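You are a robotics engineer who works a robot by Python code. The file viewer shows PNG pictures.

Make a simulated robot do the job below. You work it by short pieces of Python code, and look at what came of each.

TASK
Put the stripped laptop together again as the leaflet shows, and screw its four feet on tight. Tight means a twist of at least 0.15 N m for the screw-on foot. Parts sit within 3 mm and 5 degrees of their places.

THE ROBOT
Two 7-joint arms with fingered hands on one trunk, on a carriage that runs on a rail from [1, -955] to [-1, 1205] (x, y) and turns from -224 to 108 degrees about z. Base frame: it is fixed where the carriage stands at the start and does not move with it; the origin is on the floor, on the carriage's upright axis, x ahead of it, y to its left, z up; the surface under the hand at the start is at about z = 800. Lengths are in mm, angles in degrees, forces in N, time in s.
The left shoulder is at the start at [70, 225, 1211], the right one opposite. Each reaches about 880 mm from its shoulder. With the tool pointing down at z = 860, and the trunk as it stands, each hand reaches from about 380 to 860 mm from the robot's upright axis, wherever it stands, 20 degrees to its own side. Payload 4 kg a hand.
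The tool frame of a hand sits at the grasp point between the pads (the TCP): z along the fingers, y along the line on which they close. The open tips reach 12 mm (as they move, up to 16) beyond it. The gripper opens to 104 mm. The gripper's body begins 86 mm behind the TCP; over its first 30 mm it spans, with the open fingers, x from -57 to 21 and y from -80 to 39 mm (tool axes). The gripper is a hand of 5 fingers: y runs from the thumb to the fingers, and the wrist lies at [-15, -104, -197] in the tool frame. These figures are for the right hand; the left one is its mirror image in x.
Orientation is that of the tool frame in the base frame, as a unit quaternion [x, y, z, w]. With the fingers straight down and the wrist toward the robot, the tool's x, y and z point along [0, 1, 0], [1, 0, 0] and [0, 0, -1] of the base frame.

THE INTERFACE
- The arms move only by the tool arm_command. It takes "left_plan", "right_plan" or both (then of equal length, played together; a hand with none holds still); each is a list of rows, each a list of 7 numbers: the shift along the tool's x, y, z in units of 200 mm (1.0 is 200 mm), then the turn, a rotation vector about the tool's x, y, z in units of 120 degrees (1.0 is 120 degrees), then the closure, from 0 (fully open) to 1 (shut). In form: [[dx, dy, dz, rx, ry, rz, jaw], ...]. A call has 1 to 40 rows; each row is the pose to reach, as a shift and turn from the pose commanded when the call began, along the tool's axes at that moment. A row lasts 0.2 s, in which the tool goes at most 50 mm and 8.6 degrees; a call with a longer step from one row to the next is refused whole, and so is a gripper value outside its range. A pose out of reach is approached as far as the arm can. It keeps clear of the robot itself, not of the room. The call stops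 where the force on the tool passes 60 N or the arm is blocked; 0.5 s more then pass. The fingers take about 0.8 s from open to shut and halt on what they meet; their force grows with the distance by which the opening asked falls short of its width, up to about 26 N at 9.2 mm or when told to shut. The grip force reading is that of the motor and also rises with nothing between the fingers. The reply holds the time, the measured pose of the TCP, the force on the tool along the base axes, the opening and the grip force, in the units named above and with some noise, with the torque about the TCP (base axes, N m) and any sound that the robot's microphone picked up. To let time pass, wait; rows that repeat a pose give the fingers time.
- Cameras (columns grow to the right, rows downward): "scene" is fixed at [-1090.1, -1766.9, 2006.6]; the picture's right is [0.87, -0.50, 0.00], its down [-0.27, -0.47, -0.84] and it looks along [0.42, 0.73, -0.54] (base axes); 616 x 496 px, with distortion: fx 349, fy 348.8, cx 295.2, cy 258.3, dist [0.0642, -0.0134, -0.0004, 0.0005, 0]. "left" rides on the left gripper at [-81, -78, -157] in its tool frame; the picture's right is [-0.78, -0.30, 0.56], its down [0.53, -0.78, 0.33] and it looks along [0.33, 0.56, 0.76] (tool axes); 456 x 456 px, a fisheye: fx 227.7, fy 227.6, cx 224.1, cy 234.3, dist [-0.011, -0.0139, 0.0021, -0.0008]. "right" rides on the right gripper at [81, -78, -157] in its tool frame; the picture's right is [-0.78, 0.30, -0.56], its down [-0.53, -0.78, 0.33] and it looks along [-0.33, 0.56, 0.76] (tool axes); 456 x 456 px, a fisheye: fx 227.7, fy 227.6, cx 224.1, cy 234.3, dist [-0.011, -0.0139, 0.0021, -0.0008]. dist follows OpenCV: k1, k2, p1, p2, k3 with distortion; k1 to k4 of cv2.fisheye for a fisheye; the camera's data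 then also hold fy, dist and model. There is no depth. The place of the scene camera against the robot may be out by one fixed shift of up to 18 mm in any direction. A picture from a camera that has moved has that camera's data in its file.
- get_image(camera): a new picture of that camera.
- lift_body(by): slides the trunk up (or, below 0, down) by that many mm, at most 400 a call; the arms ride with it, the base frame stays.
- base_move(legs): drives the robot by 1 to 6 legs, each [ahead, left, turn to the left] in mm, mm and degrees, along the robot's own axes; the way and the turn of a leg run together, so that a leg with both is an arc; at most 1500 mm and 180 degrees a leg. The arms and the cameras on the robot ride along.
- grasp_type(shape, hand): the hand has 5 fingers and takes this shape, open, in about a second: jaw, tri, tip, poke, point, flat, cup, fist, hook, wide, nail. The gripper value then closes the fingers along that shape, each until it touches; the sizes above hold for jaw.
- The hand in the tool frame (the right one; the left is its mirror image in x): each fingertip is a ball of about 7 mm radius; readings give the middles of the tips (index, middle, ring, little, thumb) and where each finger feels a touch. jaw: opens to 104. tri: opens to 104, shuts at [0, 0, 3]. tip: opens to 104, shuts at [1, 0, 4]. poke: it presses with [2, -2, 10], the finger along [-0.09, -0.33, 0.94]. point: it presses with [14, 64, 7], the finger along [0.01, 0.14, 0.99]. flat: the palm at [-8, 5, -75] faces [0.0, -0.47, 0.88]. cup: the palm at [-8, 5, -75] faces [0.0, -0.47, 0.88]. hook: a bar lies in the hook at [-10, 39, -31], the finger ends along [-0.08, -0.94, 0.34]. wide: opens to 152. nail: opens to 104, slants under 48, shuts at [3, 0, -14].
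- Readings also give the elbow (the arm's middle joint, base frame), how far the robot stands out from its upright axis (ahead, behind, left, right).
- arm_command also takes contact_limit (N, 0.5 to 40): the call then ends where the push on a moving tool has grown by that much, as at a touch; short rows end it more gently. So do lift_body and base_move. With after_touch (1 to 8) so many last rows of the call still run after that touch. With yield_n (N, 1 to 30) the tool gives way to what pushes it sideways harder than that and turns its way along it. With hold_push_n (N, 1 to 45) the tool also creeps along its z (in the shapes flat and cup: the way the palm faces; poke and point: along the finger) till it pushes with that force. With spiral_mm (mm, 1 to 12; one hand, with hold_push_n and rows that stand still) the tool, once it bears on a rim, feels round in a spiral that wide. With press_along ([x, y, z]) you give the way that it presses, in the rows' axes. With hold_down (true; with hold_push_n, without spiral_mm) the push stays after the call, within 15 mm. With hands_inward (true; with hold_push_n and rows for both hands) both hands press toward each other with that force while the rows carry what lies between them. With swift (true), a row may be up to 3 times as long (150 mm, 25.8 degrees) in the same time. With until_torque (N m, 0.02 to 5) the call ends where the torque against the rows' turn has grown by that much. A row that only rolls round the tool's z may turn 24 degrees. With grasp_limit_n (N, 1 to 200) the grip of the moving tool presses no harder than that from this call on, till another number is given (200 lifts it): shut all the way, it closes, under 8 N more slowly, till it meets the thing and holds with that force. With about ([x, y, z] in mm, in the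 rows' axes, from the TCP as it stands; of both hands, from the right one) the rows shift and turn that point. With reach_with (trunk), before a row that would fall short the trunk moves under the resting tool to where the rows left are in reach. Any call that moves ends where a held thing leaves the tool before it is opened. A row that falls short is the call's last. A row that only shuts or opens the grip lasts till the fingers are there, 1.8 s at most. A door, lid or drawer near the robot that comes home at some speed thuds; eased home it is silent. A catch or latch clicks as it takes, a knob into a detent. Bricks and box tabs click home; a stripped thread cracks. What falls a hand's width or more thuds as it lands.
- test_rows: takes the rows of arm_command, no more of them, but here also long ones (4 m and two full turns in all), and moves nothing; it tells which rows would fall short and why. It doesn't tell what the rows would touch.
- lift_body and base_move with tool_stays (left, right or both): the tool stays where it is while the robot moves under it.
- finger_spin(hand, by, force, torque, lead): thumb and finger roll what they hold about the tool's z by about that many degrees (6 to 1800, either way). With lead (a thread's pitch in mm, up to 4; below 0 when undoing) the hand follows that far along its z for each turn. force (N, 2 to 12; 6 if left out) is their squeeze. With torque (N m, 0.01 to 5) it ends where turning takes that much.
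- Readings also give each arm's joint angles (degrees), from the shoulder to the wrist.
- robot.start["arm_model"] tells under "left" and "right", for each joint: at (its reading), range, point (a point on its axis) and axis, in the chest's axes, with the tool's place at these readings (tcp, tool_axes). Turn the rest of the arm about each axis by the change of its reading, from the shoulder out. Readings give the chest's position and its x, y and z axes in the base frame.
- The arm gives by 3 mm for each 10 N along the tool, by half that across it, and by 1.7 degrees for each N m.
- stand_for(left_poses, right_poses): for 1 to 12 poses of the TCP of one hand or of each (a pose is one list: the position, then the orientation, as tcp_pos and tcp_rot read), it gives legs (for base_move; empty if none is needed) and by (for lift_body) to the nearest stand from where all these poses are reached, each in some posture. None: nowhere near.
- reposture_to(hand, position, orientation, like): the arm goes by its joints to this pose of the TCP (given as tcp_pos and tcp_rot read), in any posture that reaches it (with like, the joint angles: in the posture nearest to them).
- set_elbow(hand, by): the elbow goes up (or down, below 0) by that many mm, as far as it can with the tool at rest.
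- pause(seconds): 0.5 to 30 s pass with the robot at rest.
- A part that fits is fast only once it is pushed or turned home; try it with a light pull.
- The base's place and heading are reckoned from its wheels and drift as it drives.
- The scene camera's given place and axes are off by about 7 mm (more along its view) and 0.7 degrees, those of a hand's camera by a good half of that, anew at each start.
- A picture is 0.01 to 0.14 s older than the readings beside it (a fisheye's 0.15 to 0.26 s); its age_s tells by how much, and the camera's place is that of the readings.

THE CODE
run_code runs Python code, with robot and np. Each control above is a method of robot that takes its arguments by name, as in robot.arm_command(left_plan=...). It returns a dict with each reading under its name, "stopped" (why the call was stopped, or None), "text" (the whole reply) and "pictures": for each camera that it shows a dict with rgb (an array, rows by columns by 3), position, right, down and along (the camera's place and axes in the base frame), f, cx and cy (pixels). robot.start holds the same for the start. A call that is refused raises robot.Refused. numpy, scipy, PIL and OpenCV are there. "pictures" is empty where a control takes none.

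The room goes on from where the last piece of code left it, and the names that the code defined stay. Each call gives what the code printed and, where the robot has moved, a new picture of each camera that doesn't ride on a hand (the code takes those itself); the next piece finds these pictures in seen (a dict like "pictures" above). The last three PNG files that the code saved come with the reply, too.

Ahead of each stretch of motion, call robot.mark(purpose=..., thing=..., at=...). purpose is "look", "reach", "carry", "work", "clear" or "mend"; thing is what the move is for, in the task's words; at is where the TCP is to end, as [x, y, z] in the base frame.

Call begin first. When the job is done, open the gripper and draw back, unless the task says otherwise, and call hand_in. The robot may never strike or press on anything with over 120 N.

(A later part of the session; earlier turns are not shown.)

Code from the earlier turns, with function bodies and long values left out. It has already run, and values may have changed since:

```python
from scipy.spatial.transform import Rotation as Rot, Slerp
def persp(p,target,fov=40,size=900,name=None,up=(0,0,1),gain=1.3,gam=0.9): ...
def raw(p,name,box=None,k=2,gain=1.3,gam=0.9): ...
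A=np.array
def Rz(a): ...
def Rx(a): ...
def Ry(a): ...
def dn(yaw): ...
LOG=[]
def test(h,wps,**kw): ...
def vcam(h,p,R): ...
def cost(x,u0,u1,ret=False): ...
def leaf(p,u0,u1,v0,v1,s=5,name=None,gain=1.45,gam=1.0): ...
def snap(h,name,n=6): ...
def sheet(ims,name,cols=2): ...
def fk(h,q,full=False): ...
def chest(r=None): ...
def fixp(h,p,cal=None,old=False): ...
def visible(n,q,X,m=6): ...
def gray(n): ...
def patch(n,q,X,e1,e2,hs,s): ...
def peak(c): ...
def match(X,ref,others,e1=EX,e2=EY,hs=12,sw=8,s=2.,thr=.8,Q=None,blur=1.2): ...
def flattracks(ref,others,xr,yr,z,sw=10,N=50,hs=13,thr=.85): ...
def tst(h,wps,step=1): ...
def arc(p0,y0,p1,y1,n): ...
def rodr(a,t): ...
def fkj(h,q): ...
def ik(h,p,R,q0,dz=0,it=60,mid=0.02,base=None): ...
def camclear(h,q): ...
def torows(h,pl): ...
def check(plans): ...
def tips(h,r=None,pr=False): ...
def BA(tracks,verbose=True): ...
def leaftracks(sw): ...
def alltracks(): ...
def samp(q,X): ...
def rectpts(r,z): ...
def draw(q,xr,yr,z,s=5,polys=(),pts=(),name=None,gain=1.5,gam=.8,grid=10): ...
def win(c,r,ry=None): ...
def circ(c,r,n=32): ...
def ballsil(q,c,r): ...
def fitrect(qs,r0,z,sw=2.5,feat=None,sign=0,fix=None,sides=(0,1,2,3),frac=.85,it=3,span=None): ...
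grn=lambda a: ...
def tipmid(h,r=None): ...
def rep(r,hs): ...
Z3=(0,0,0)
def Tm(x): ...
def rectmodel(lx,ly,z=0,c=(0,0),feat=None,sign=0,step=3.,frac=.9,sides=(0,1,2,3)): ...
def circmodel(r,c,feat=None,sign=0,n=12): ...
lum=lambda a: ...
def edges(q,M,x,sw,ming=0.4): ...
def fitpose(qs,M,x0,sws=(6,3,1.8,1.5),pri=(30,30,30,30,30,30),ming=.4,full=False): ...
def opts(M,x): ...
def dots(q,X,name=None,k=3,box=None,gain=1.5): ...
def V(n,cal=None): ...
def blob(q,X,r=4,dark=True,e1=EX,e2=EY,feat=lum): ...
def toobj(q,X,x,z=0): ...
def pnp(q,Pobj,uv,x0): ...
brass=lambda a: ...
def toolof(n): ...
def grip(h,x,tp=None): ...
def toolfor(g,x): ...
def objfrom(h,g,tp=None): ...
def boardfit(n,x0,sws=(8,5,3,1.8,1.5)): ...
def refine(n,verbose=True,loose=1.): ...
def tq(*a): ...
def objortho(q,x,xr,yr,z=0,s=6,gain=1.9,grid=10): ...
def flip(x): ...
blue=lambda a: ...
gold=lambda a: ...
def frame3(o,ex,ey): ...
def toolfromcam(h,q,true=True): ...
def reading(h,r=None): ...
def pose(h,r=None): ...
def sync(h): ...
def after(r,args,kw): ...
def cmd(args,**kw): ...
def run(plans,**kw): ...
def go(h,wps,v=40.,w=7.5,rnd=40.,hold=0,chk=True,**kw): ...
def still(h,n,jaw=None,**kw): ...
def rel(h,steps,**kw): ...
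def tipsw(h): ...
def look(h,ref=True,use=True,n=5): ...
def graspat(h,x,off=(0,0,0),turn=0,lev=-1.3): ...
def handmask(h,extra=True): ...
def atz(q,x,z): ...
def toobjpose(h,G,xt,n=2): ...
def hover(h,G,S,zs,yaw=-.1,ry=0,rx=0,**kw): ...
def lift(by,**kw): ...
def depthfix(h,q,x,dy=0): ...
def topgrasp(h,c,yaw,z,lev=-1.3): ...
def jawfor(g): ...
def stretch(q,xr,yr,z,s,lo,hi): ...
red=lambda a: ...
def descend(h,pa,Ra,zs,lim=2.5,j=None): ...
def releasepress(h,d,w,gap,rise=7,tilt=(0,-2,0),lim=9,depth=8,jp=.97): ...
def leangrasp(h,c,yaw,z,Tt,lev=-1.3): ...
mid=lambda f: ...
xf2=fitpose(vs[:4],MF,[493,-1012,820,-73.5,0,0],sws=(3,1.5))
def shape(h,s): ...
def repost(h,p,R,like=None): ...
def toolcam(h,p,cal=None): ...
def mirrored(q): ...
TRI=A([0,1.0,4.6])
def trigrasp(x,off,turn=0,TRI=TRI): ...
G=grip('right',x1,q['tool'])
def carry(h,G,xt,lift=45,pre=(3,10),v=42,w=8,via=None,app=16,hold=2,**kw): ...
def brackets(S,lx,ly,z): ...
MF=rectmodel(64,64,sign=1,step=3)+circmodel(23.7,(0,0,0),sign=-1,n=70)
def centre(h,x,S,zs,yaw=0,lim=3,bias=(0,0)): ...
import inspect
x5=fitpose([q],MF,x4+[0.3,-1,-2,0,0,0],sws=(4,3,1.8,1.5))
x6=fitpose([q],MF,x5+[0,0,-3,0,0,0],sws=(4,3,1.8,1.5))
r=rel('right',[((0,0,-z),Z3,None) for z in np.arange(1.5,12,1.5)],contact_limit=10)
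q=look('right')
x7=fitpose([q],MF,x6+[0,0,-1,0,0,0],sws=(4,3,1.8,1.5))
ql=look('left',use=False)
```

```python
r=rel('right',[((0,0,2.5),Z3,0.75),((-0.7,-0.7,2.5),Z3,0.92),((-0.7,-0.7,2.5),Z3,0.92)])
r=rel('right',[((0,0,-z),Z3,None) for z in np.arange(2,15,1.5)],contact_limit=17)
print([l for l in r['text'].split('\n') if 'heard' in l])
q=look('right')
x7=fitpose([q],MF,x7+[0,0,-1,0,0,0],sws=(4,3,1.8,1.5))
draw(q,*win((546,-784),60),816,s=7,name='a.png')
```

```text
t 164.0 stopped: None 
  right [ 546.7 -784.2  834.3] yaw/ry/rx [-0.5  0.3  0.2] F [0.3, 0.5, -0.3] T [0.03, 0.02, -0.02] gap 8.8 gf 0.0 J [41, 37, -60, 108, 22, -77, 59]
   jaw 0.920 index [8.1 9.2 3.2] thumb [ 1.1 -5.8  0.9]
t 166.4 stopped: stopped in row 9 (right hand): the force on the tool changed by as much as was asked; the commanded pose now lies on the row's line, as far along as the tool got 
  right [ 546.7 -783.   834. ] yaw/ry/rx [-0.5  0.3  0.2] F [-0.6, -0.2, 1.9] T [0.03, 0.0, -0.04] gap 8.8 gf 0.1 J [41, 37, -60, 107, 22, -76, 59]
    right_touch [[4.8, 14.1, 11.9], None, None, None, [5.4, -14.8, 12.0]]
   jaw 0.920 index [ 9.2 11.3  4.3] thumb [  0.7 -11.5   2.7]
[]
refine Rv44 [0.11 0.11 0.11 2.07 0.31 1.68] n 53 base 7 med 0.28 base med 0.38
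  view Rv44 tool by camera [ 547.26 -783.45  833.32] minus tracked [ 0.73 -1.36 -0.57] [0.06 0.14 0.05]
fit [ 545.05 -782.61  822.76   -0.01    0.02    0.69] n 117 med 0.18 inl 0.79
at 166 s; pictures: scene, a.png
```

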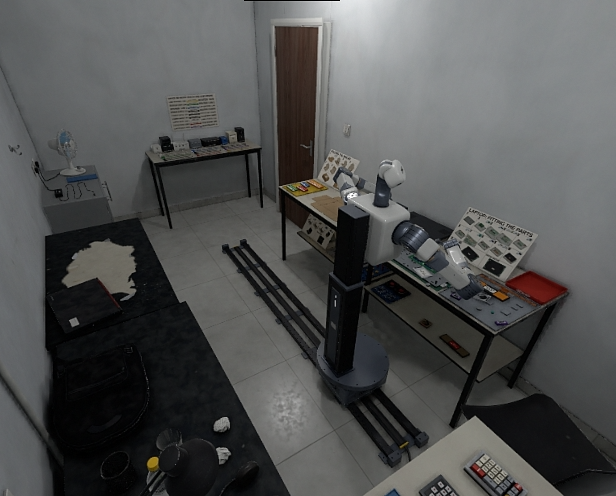

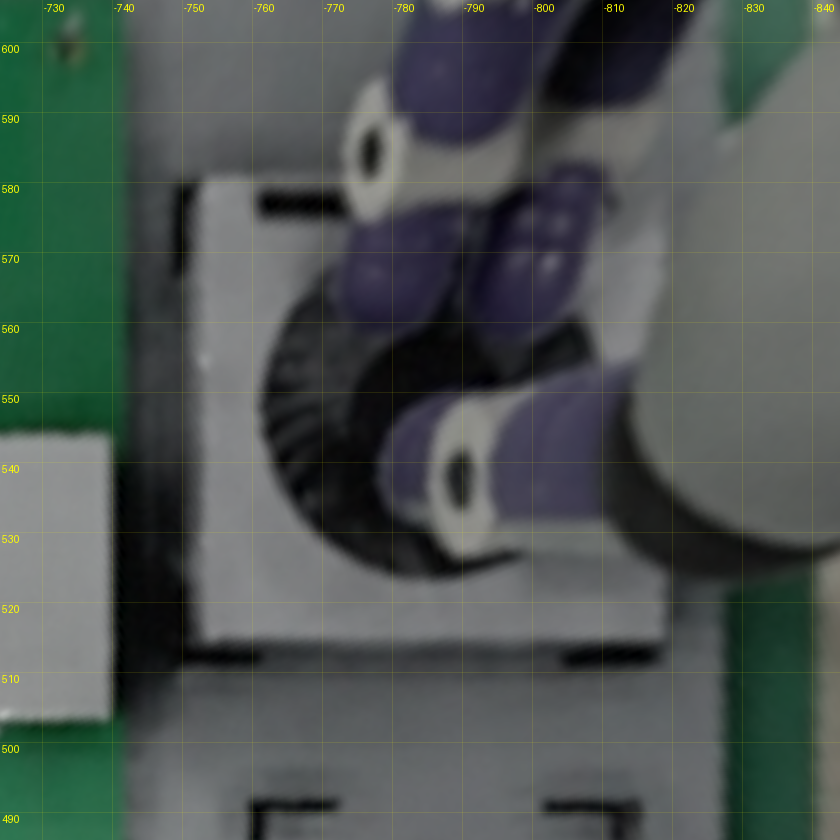

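```python
for n in ['LA','LB','LC','LD','LE2','LF','LG','LH','LI']:
    qq=V(n);print(n,qq['position'],qq['along'])
import os;print(os.listdir('.'))
```

```text
LA [ 583.91 -913.62 1137.25] [ 0.6   0.65 -0.47]
LB [ 640.08 -844.86 1064.99] [ 0.57  0.76 -0.31]
LC [ 640.5  -844.08 1165.84] [ 0.57  0.76 -0.31]
LD [ 442.46 -451.98 1089.57] [ 0.5  -0.4  -0.77]
LE2 [ 505.86 -259.98 1029.07] [-0.58 -0.29 -0.76]
LF [ 512.75 -262.77  977.08] [-0.58 -0.28 -0.76]
LG [ 522.59 -264.38  990.65] [-0.61 -0.28 -0.74]
LH [ 491.6  -699.54  981.69] [ 0.52  0.25 -0.82]
LI [ 306.38 -686.96  966.21] [ 0.63  0.14 -0.76]
['now.json', '.link', 'r.png', '.new', 'a.png', '.mark', 's.png', '.shown', 'l.png', 'printed.txt', 'pics']
at 166 s; pictures: none, as the robot has not moved
```

```python
persp(V('LB'),(790,-780,960),fov=110,size=1300,name='a.png')
persp(V('LC'),(800,-780,1000),fov=110,size=1300,name='b.png')
persp(V('LA'),(790,-780,960),fov=90,size=1300,name='c.png')
```

```text
at 166 s; pictures: a.png, b.png, c.png
```

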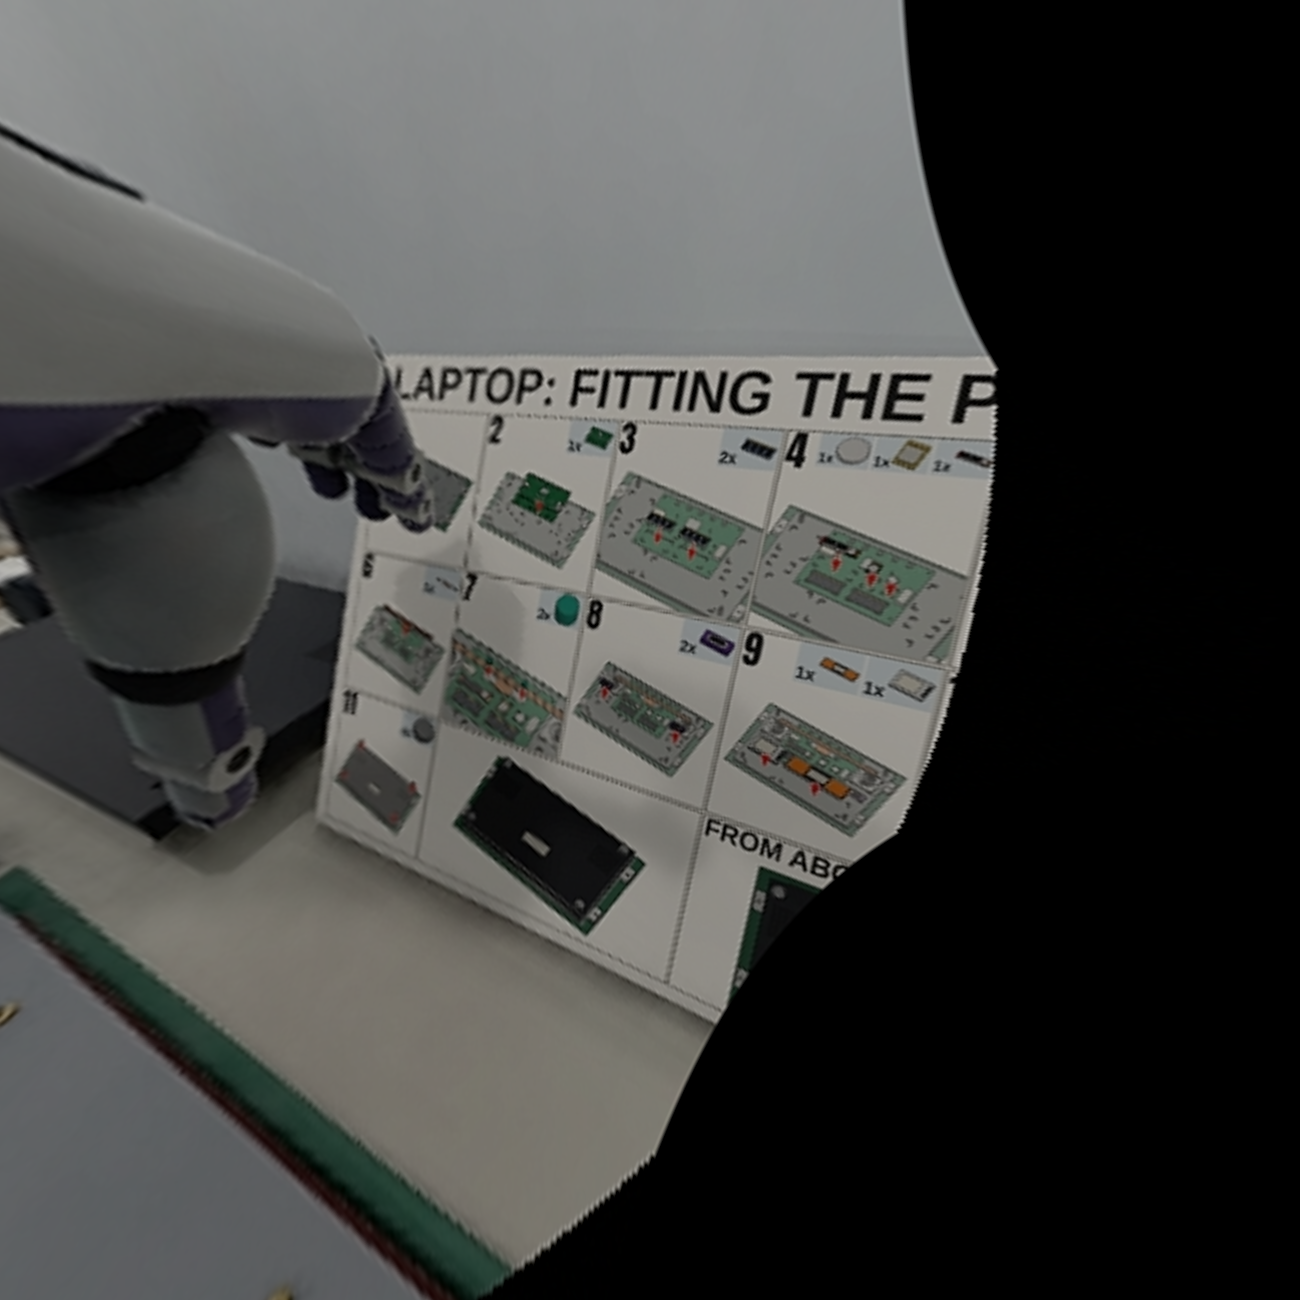

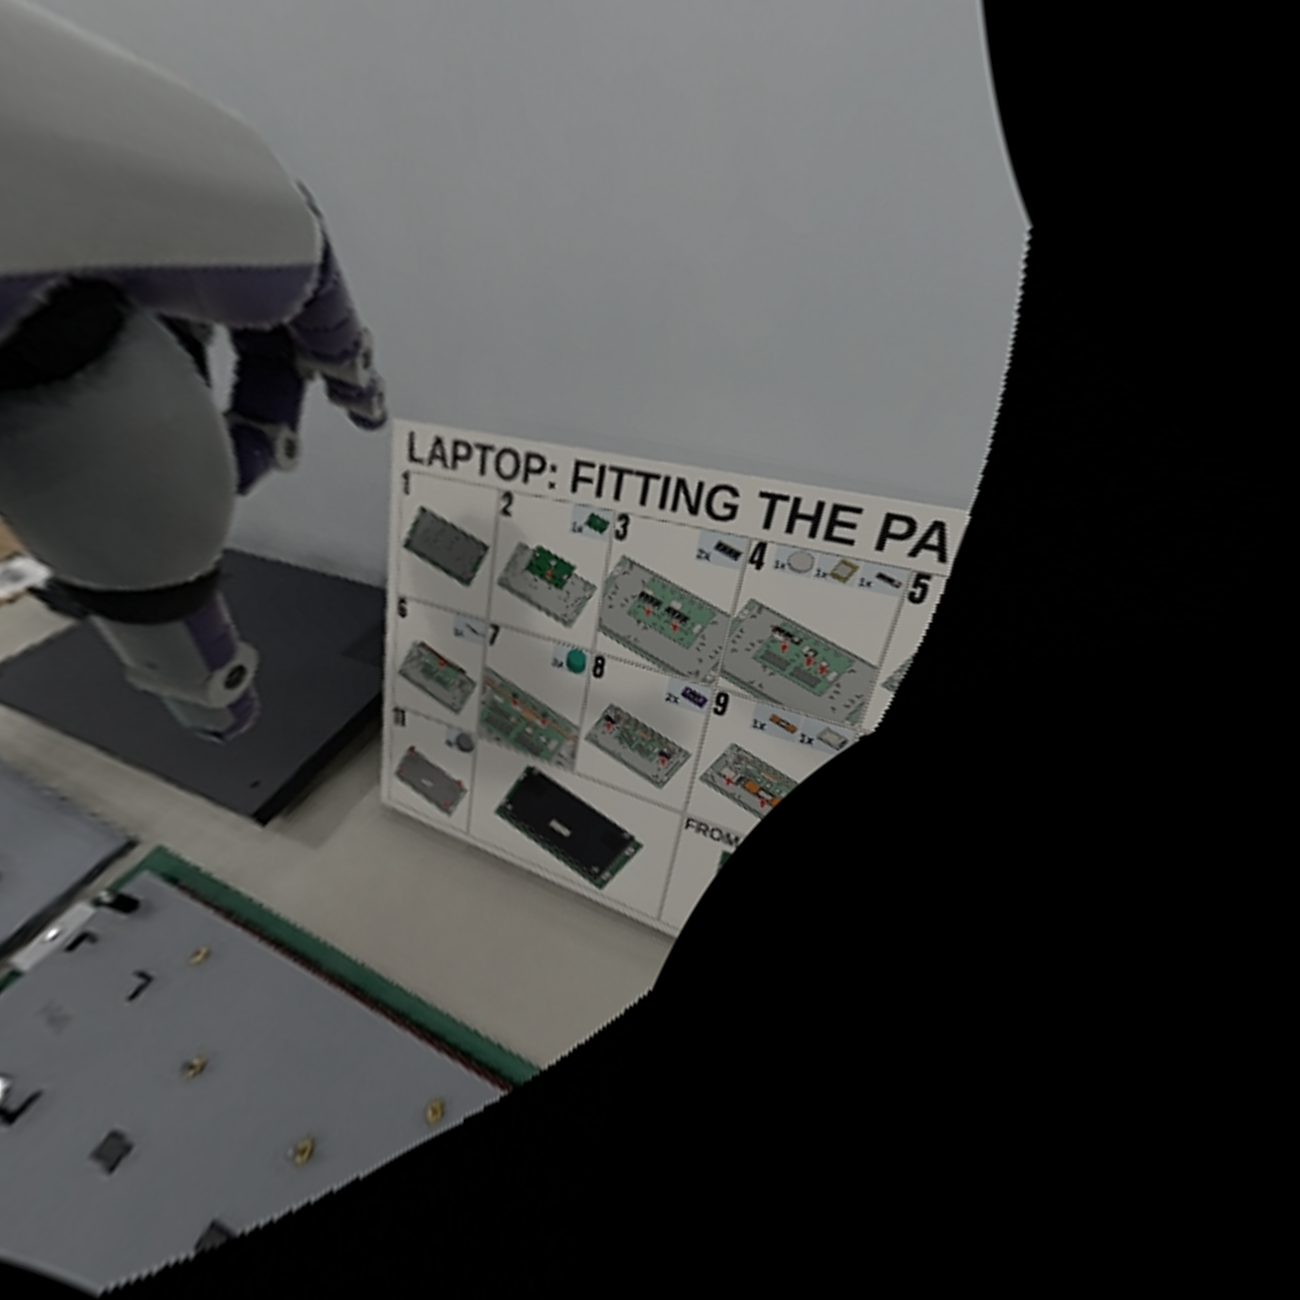

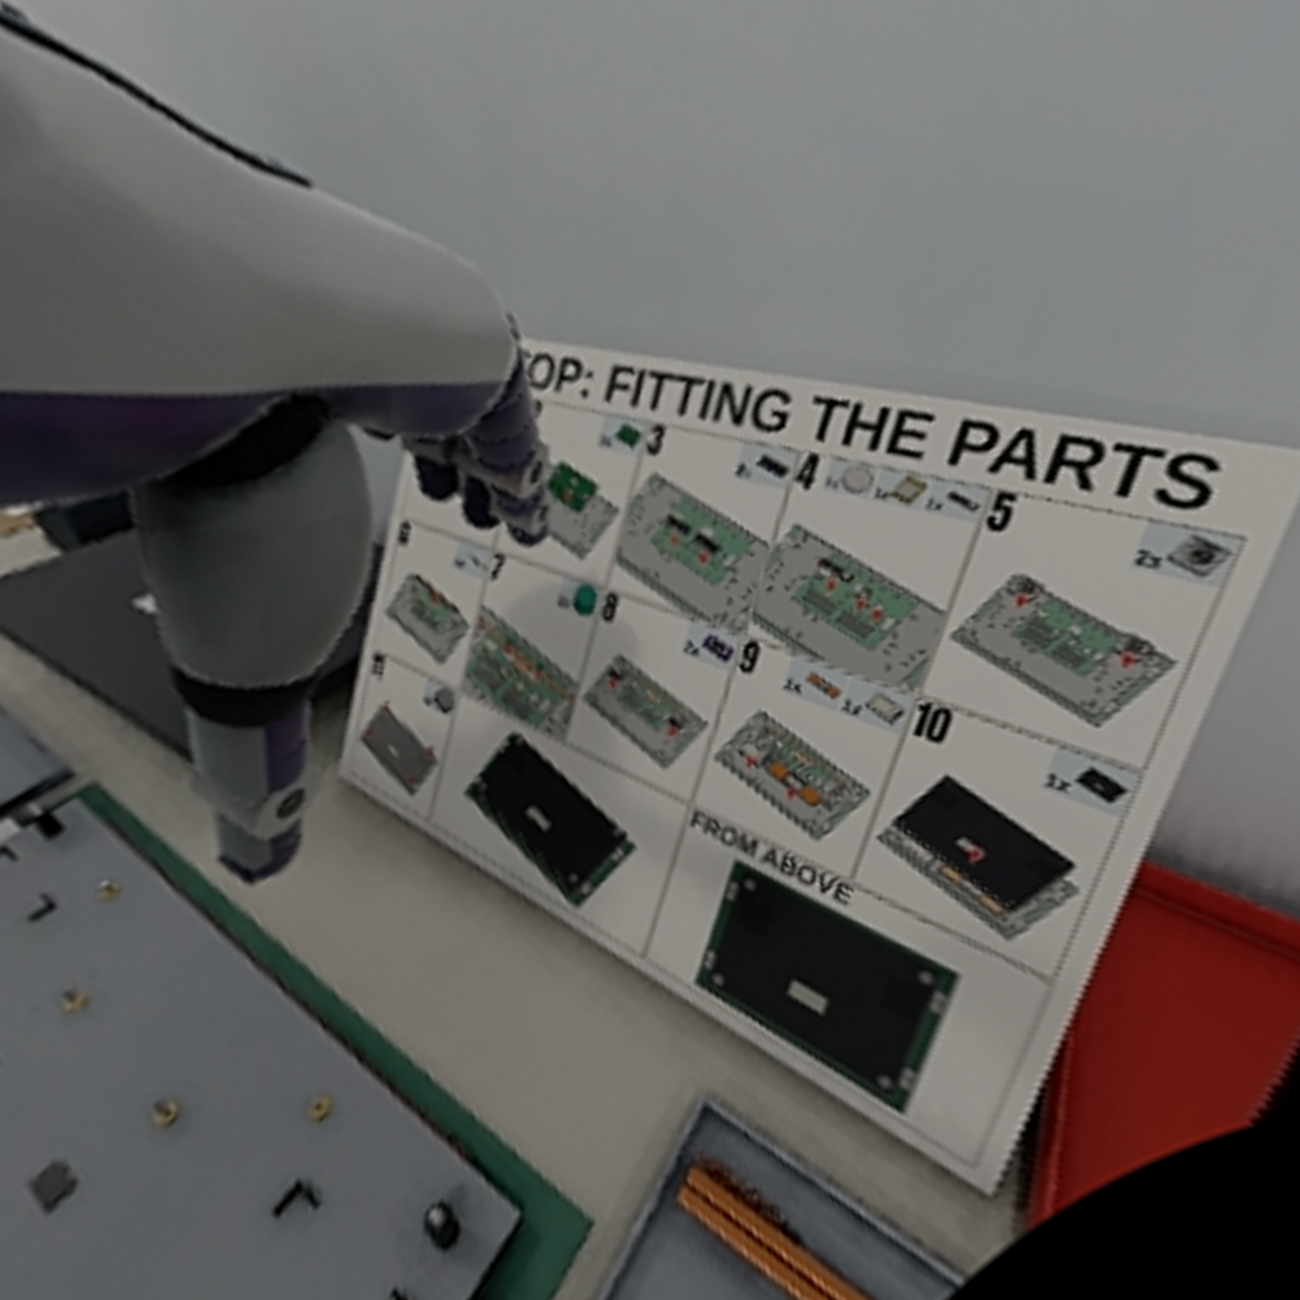

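```python
qa=V('LA')
a=A((790,-780,960))-qa['position'];a/=np.linalg.norm(a);r_=np.cross(a,(0,0,1));r_/=np.linalg.norm(r_);d_=np.cross(a,r_)
def tg(u,v): return qa['position']+200*(a+r_*(u-650)/650+d_*(v-650)/650)
persp(qa,tg(1100,610),fov=20,size=1000,name='a.png',gain=1.7)
raw(q,'b.png')
```

```text
at 166 s; pictures: a.png, b.png
```

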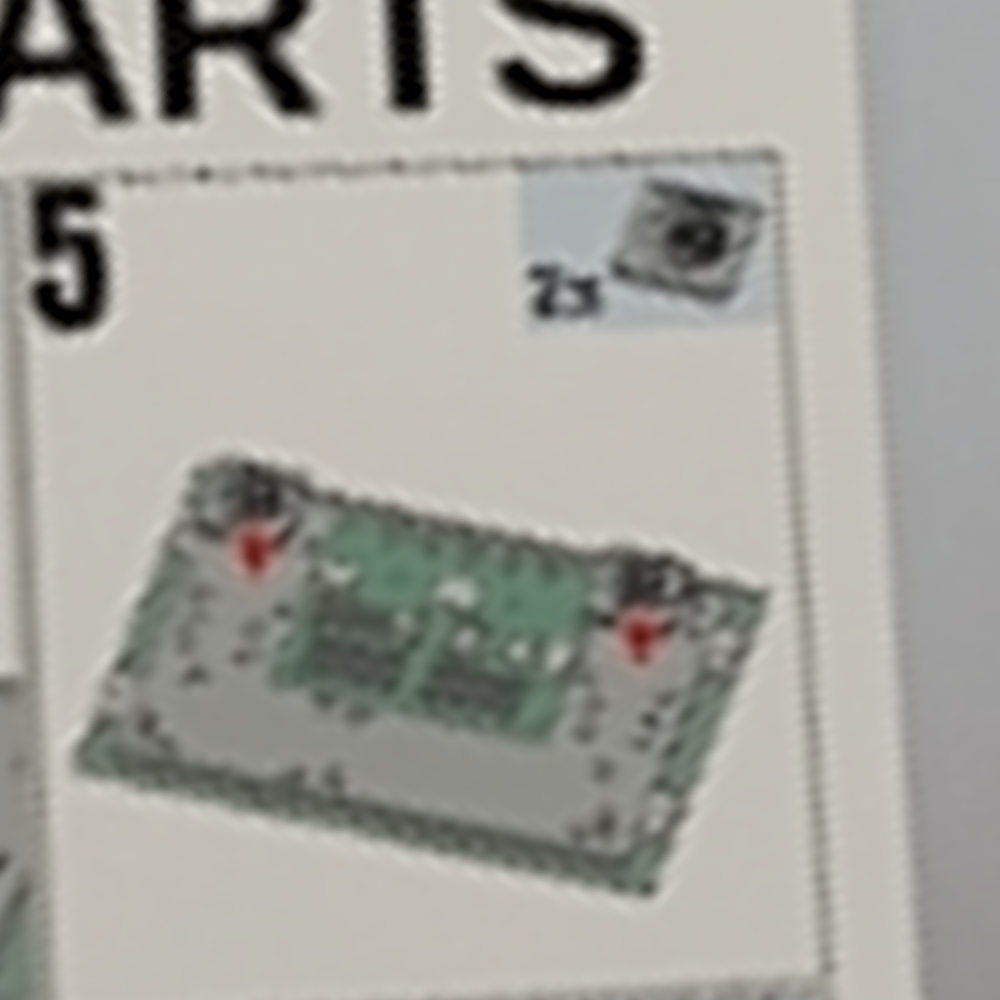

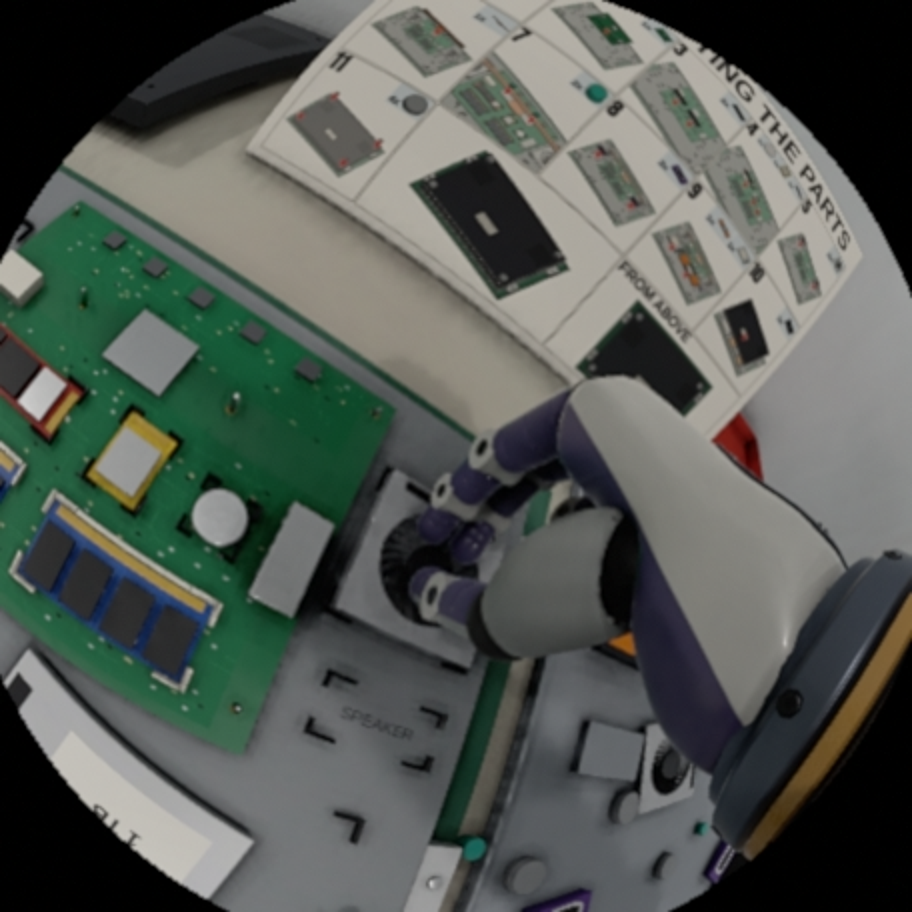

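```python
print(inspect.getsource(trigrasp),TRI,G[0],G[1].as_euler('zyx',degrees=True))
pg,Rg=trigrasp(xf2,(0,0,-1.6))
print(pg,Rg.as_euler('zyx',degrees=True))
p,R=pose('right')
ax=-Rg.apply([0,0,1])
robot.mark(purpose='reach',thing='fan',at=[float(v) for v in pg])
r=go('right',[(p+[0,-4,32],R,0.6),(pg+[8,50,62],Slerp([0,1],Rot.concatenate([R,Rg]))(.8),0.25),(pg+ax*32,Rg,0.25)],v=42,w=8,rnd=30,hold=2)
q=look('right')
xa=fitpose([q],MF,xf2,sws=(4,3,1.8,1.5))
sheet([draw(q,*win(xa,70),xa[2],s=5,gain=1.8),draw(q,*win((546,-784),70),816,s=5,gain=1.8)],'a.png')
raw(q,'b.png')
```

```text
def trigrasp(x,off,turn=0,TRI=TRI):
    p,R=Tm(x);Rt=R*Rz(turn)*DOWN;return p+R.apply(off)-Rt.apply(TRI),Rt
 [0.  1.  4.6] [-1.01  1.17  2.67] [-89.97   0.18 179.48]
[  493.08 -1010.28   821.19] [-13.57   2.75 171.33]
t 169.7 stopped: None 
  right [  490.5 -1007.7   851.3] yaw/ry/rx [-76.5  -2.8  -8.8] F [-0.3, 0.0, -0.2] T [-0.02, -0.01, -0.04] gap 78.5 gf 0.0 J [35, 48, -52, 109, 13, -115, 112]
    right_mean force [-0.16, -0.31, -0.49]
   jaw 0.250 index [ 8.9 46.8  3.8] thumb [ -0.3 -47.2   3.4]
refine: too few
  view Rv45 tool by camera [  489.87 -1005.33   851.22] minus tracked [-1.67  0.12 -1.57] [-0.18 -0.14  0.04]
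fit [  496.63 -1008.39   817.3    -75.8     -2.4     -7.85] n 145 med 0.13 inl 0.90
at 170 s; pictures: scene, a.png, b.png
```

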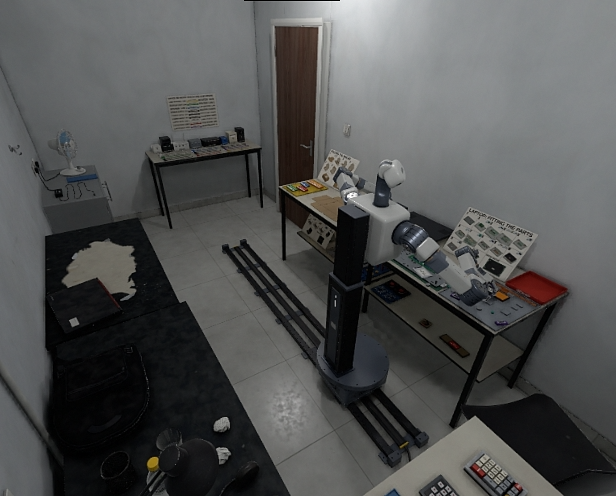

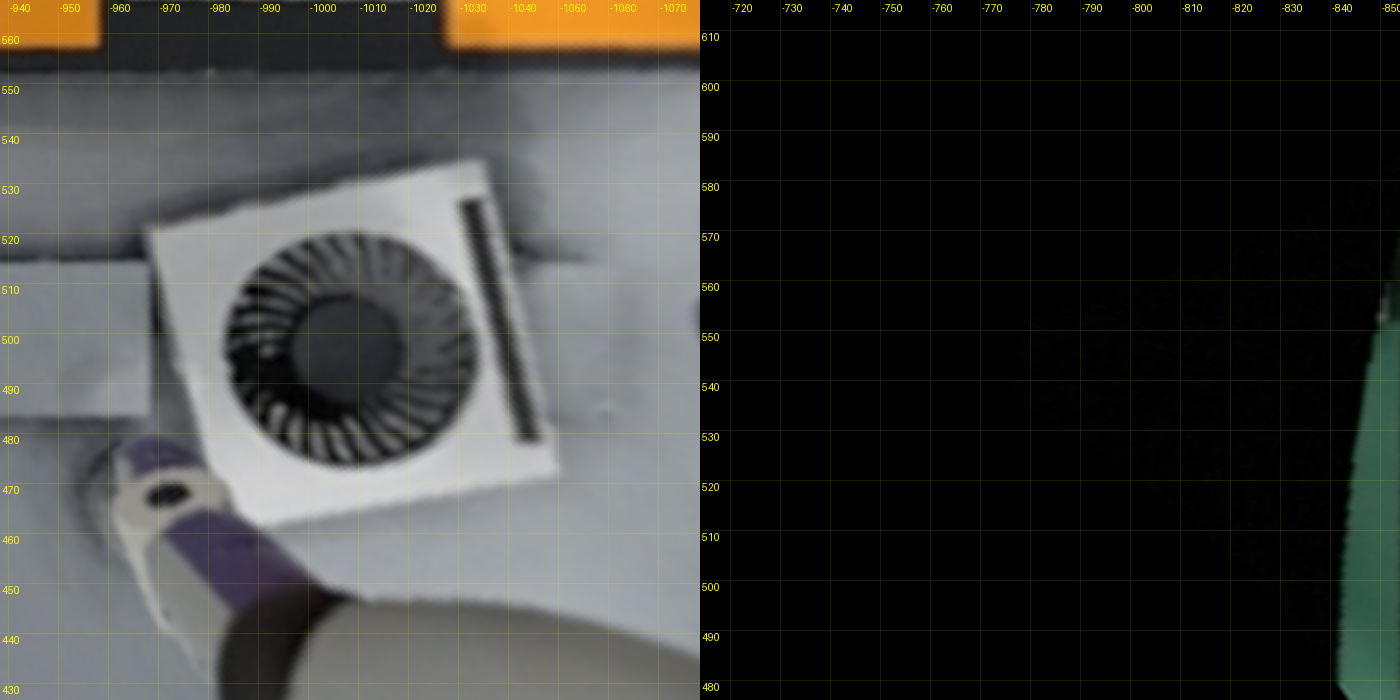

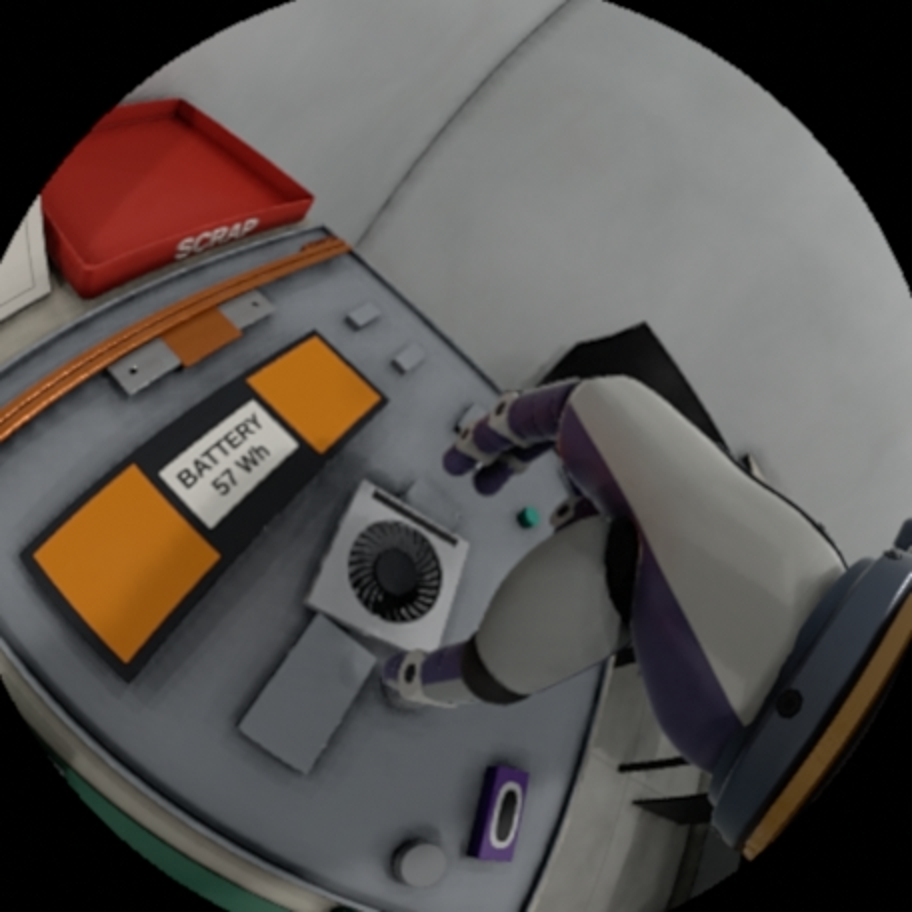

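```python
ims=[]
for n in ['Rv45','Rv34','Rv35','Rv44','R4','R5']:
    qq=V(n);print(n,qq['position'])
    ims.append(draw(qq,(435,565),(-1080,-900),810,s=3.5,gain=1.8))
sheet(ims,'a.png',cols=3)
```

```text
Rv45 [ 541.96 -897.52  985.27]
Rv34 [ 360.32 -937.58  962.89]
Rv35 [ 476.61 -703.77  977.37]
Rv44 [ 479.43 -705.59  980.44]
R4 [ 335.36 -992.17 1108.12]
R5 [ 335.66 -991.35 1187.64]
at 170 s; pictures: a.png
```

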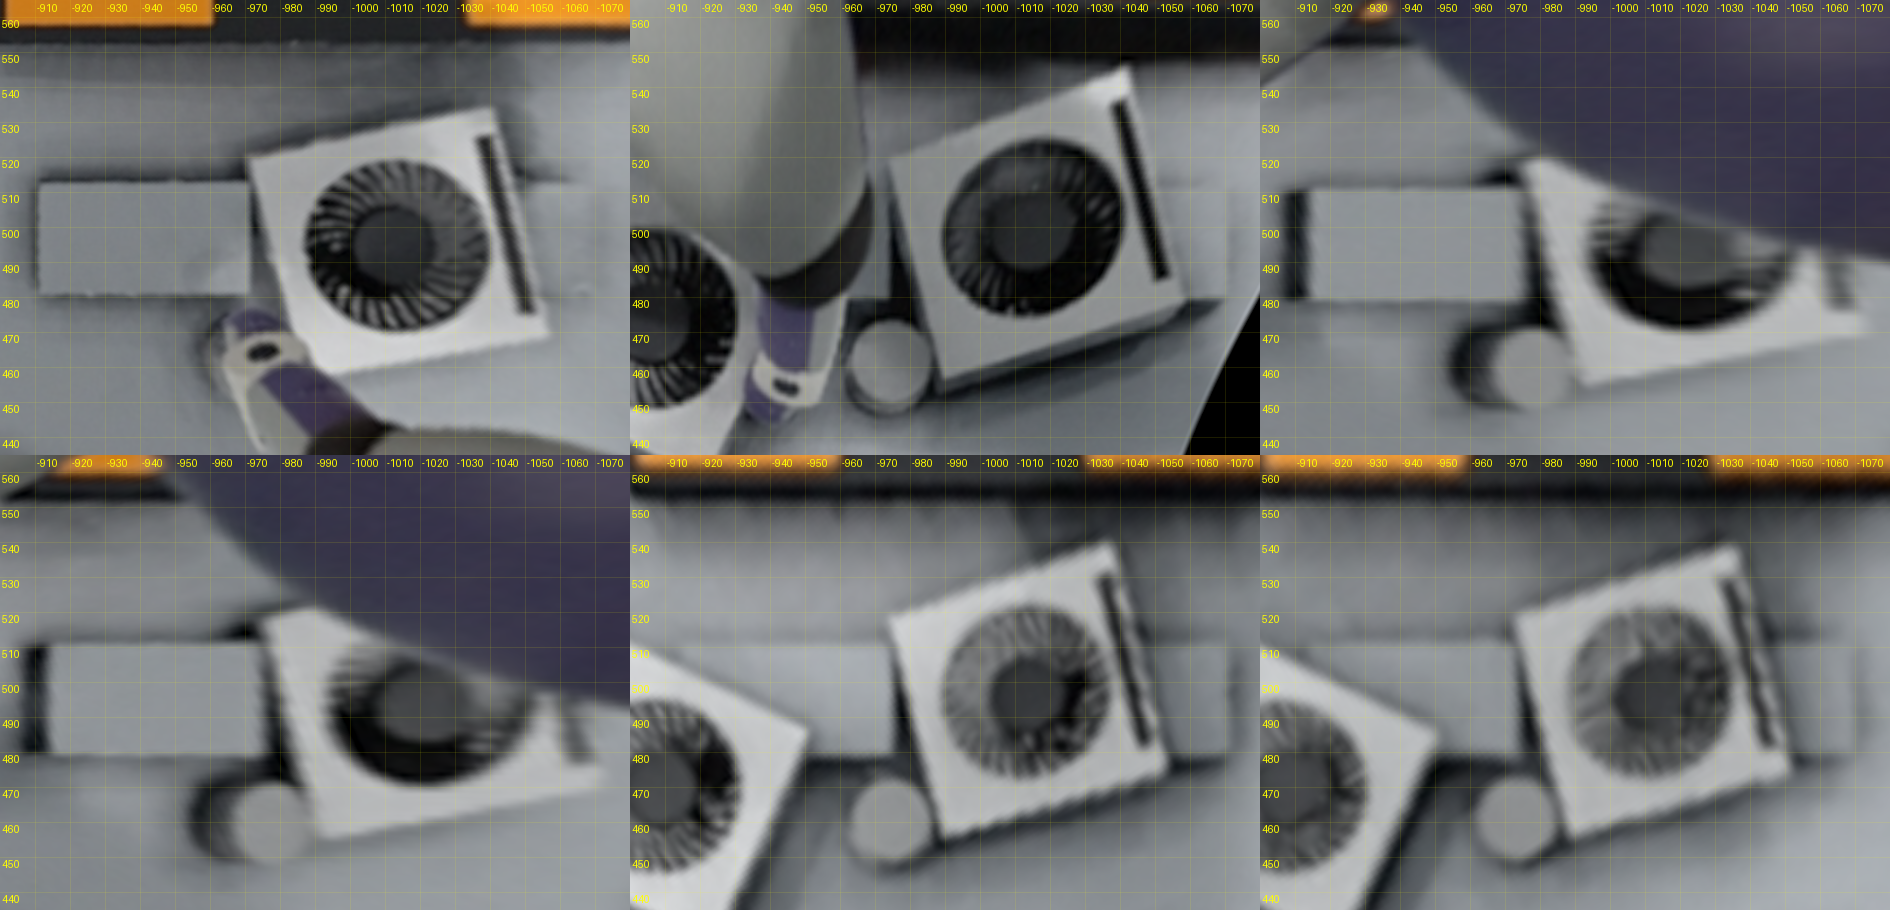

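```python
xm=(xa+xf2)/2
pg,Rg=trigrasp(xm,(10,0,-1.6),90)
ax=-Rg.apply([0,0,1]);print(pg,Rg.as_euler('zyx',degrees=True))
robot.mark(purpose='reach',thing='fan',at=[float(v) for v in pg])
r=go('right',[(pg+ax*24,Rg,0.33)],v=42,w=8.3,hold=2)
q=look('right')
xa=fitpose([q],MF,xm,sws=(5,3,1.8,1.5))
draw(q,*win(xa,70),xa[2],s=6,gain=1.8,name='a.png')
raw(q,'b.png')
print(tipsw('right'))
```

```text
[  496.34 -1019.44   822.3 ] [-103.89    2.57  171.74]
t 172.7 stopped: None 
  right [  495.6 -1014.7   846.3] yaw/ry/rx [13.8 -2.6 -8.3] F [0.1, -0.8, 0.5] T [0.01, 0.03, -0.02] gap 71.2 gf 0.0 J [38, 76, -61, 112, 42, -43, 34]
    right_mean force [-0.05, 0.02, 0.32]
   jaw 0.330 index [ 8.8 42.1  4.3] thumb [  0.7 -43.5   3.2]
refine Rv46 [-0.03  0.1  -0.04  1.03  2.46 -0.21] n 44 base 6 med 0.22 base med 0.48
  view Rv46 tool by camera [  493.96 -1017.05   847.23] minus tracked [-1.29 -1.06  1.21] [ 0.22  0.03 -0.07]
fit [  493.9  -1010.74   817.44   -76.1     -1.58    -8.08] n 145 med 0.17 inl 0.92
[[  532.9   -999.     842.07]
 [  536.81 -1016.03   845.57]
 [  490.48 -1035.44   906.49]
 [  491.52 -1044.8    913.83]
 [  451.74 -1027.38   843.57]]
at 173 s; pictures: scene, a.png, b.png
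```

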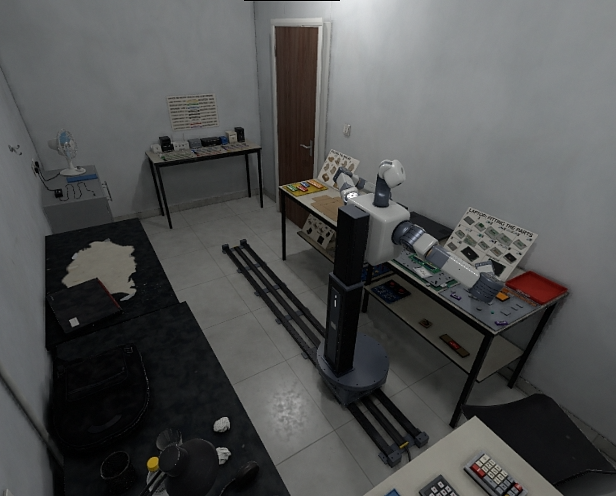

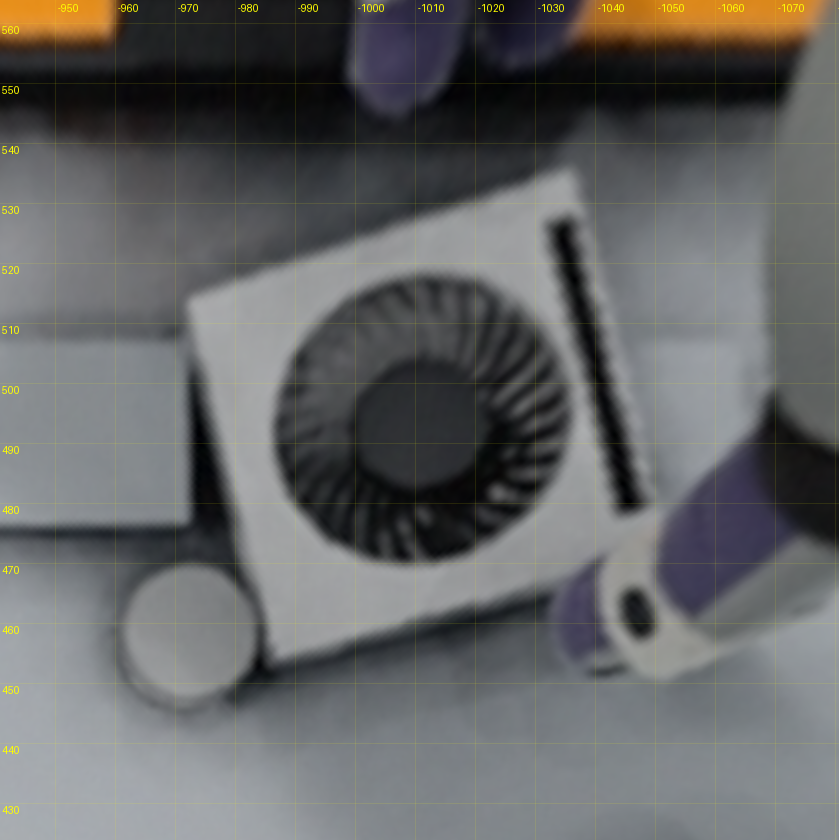

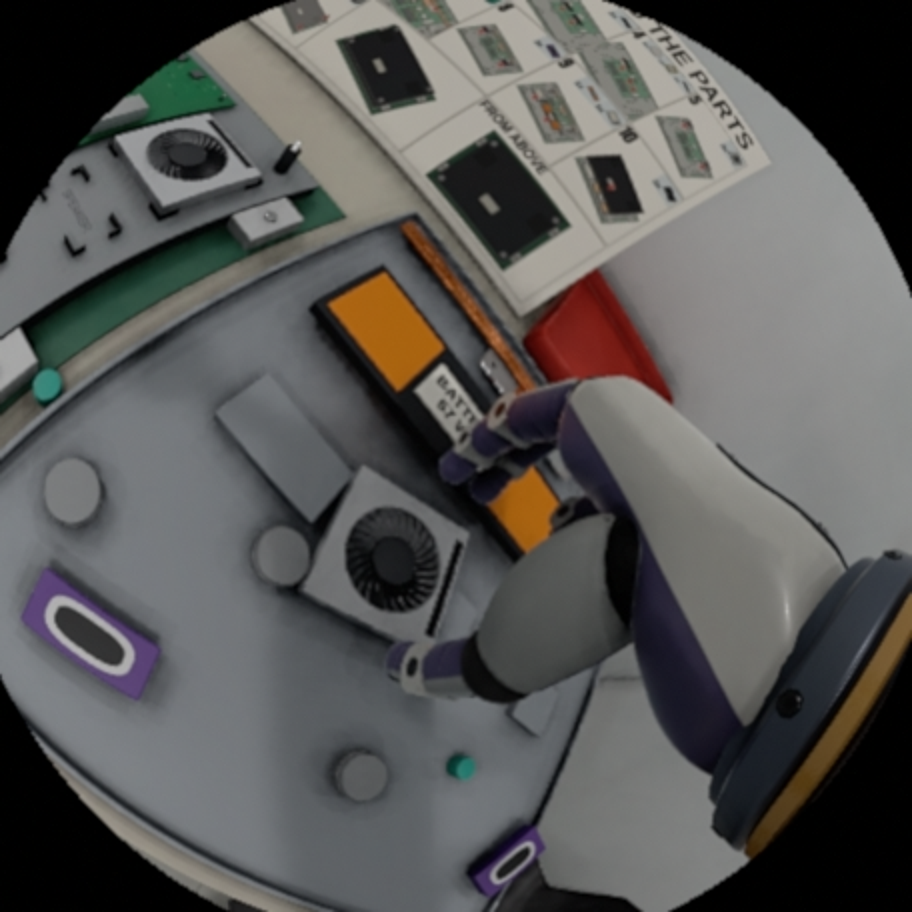

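```python
persp(q,(546,-790,816),fov=26,size=900,name='c.png',gain=1.8)
q46=q
xg=xa.copy();xg[2]-=0.3
pg,Rg=trigrasp(xg,(10,0,-1.9),90);ax=-Rg.apply([0,0,1])
r=run({'right':[(pg+ax*d,Rg,.36) for d in (17,10)]})
r=run({'right':[(pg+ax*d,Rg,.36) for d in (6,3,1,0,0)]},contact_limit=3)
if not r['stopped']:
    r=still('right',3,1.0,grasp_limit_n=9)
    q=look('right')
    xa=fitpose([q],MF,xa,sws=(5,3,1.8,1.5));G=grip('right',xa,q['tool']);print(G[0],G[1].as_euler('zyx',degrees=True))
    draw(q,*win(xa,70),xa[2],s=6,gain=1.8,name='a.png')
```

```text
t 173.6 stopped: None 
  right [  494.8 -1018.1   829.2] yaw/ry/rx [14.1 -1.4 -8.1] F [0.0, -0.1, -0.9] T [0.0, 0.01, -0.01] gap 66.7 gf 0.0 J [37, 75, -62, 110, 42, -42, 32]
   jaw 0.360 index [ 9.1 41.   4.3] thumb [  0.2 -39.3   2.7]
t 175.0 stopped: None 
  right [  496.2 -1018.3   820.3] yaw/ry/rx [14.1 -1.5 -8. ] F [-1.3, 0.3, 1.0] T [0.02, 0.05, -0.02] gap 67.4 gf 0.1 J [36, 74, -62, 109, 41, -42, 33]
   jaw 0.360 index [ 9.1 41.   4.3] thumb [  0.6 -41.2   3. ]
t 176.5 stopped: None 
  right [  496.1 -1018.4   820.3] yaw/ry/rx [14.1 -1.5 -8. ] F [-0.4, -0.7, -0.7] T [0.01, 0.01, 0.01] gap 59.0 gf 9.7 J [36, 74, -62, 109, 41, -42, 33]
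    right_mean force [0.1, 0.15, -0.02]
    right_touch [[9.5, 31.1, 3.7], [-8.3, 31.9, 4.0], None, None, [-0.4, -33.1, 4.2]]
   jaw 1.000 index [ 9.4 35.9  3.9] thumb [  0.  -37.7   2.8]
refine Rv47 [-0.01 -0.1   0.11  0.76  1.65  0.31] n 35 base 4 med 0.32 base med 0.62
  view Rv47 tool by camera [  495.88 -1020.76   821.3 ] minus tracked [ 0.62 -0.56  0.05] [-0.03 -0.01  0.06]
fit [  492.45 -1010.24   816.88   -76.91    -1.46    -7.8 ] n 140 med 0.21 inl 0.81
[11.56 -0.74  2.8 ] [ 179.12   -0.33 -179.95]
at 177 s; pictures: scene, c.png, a.png
```

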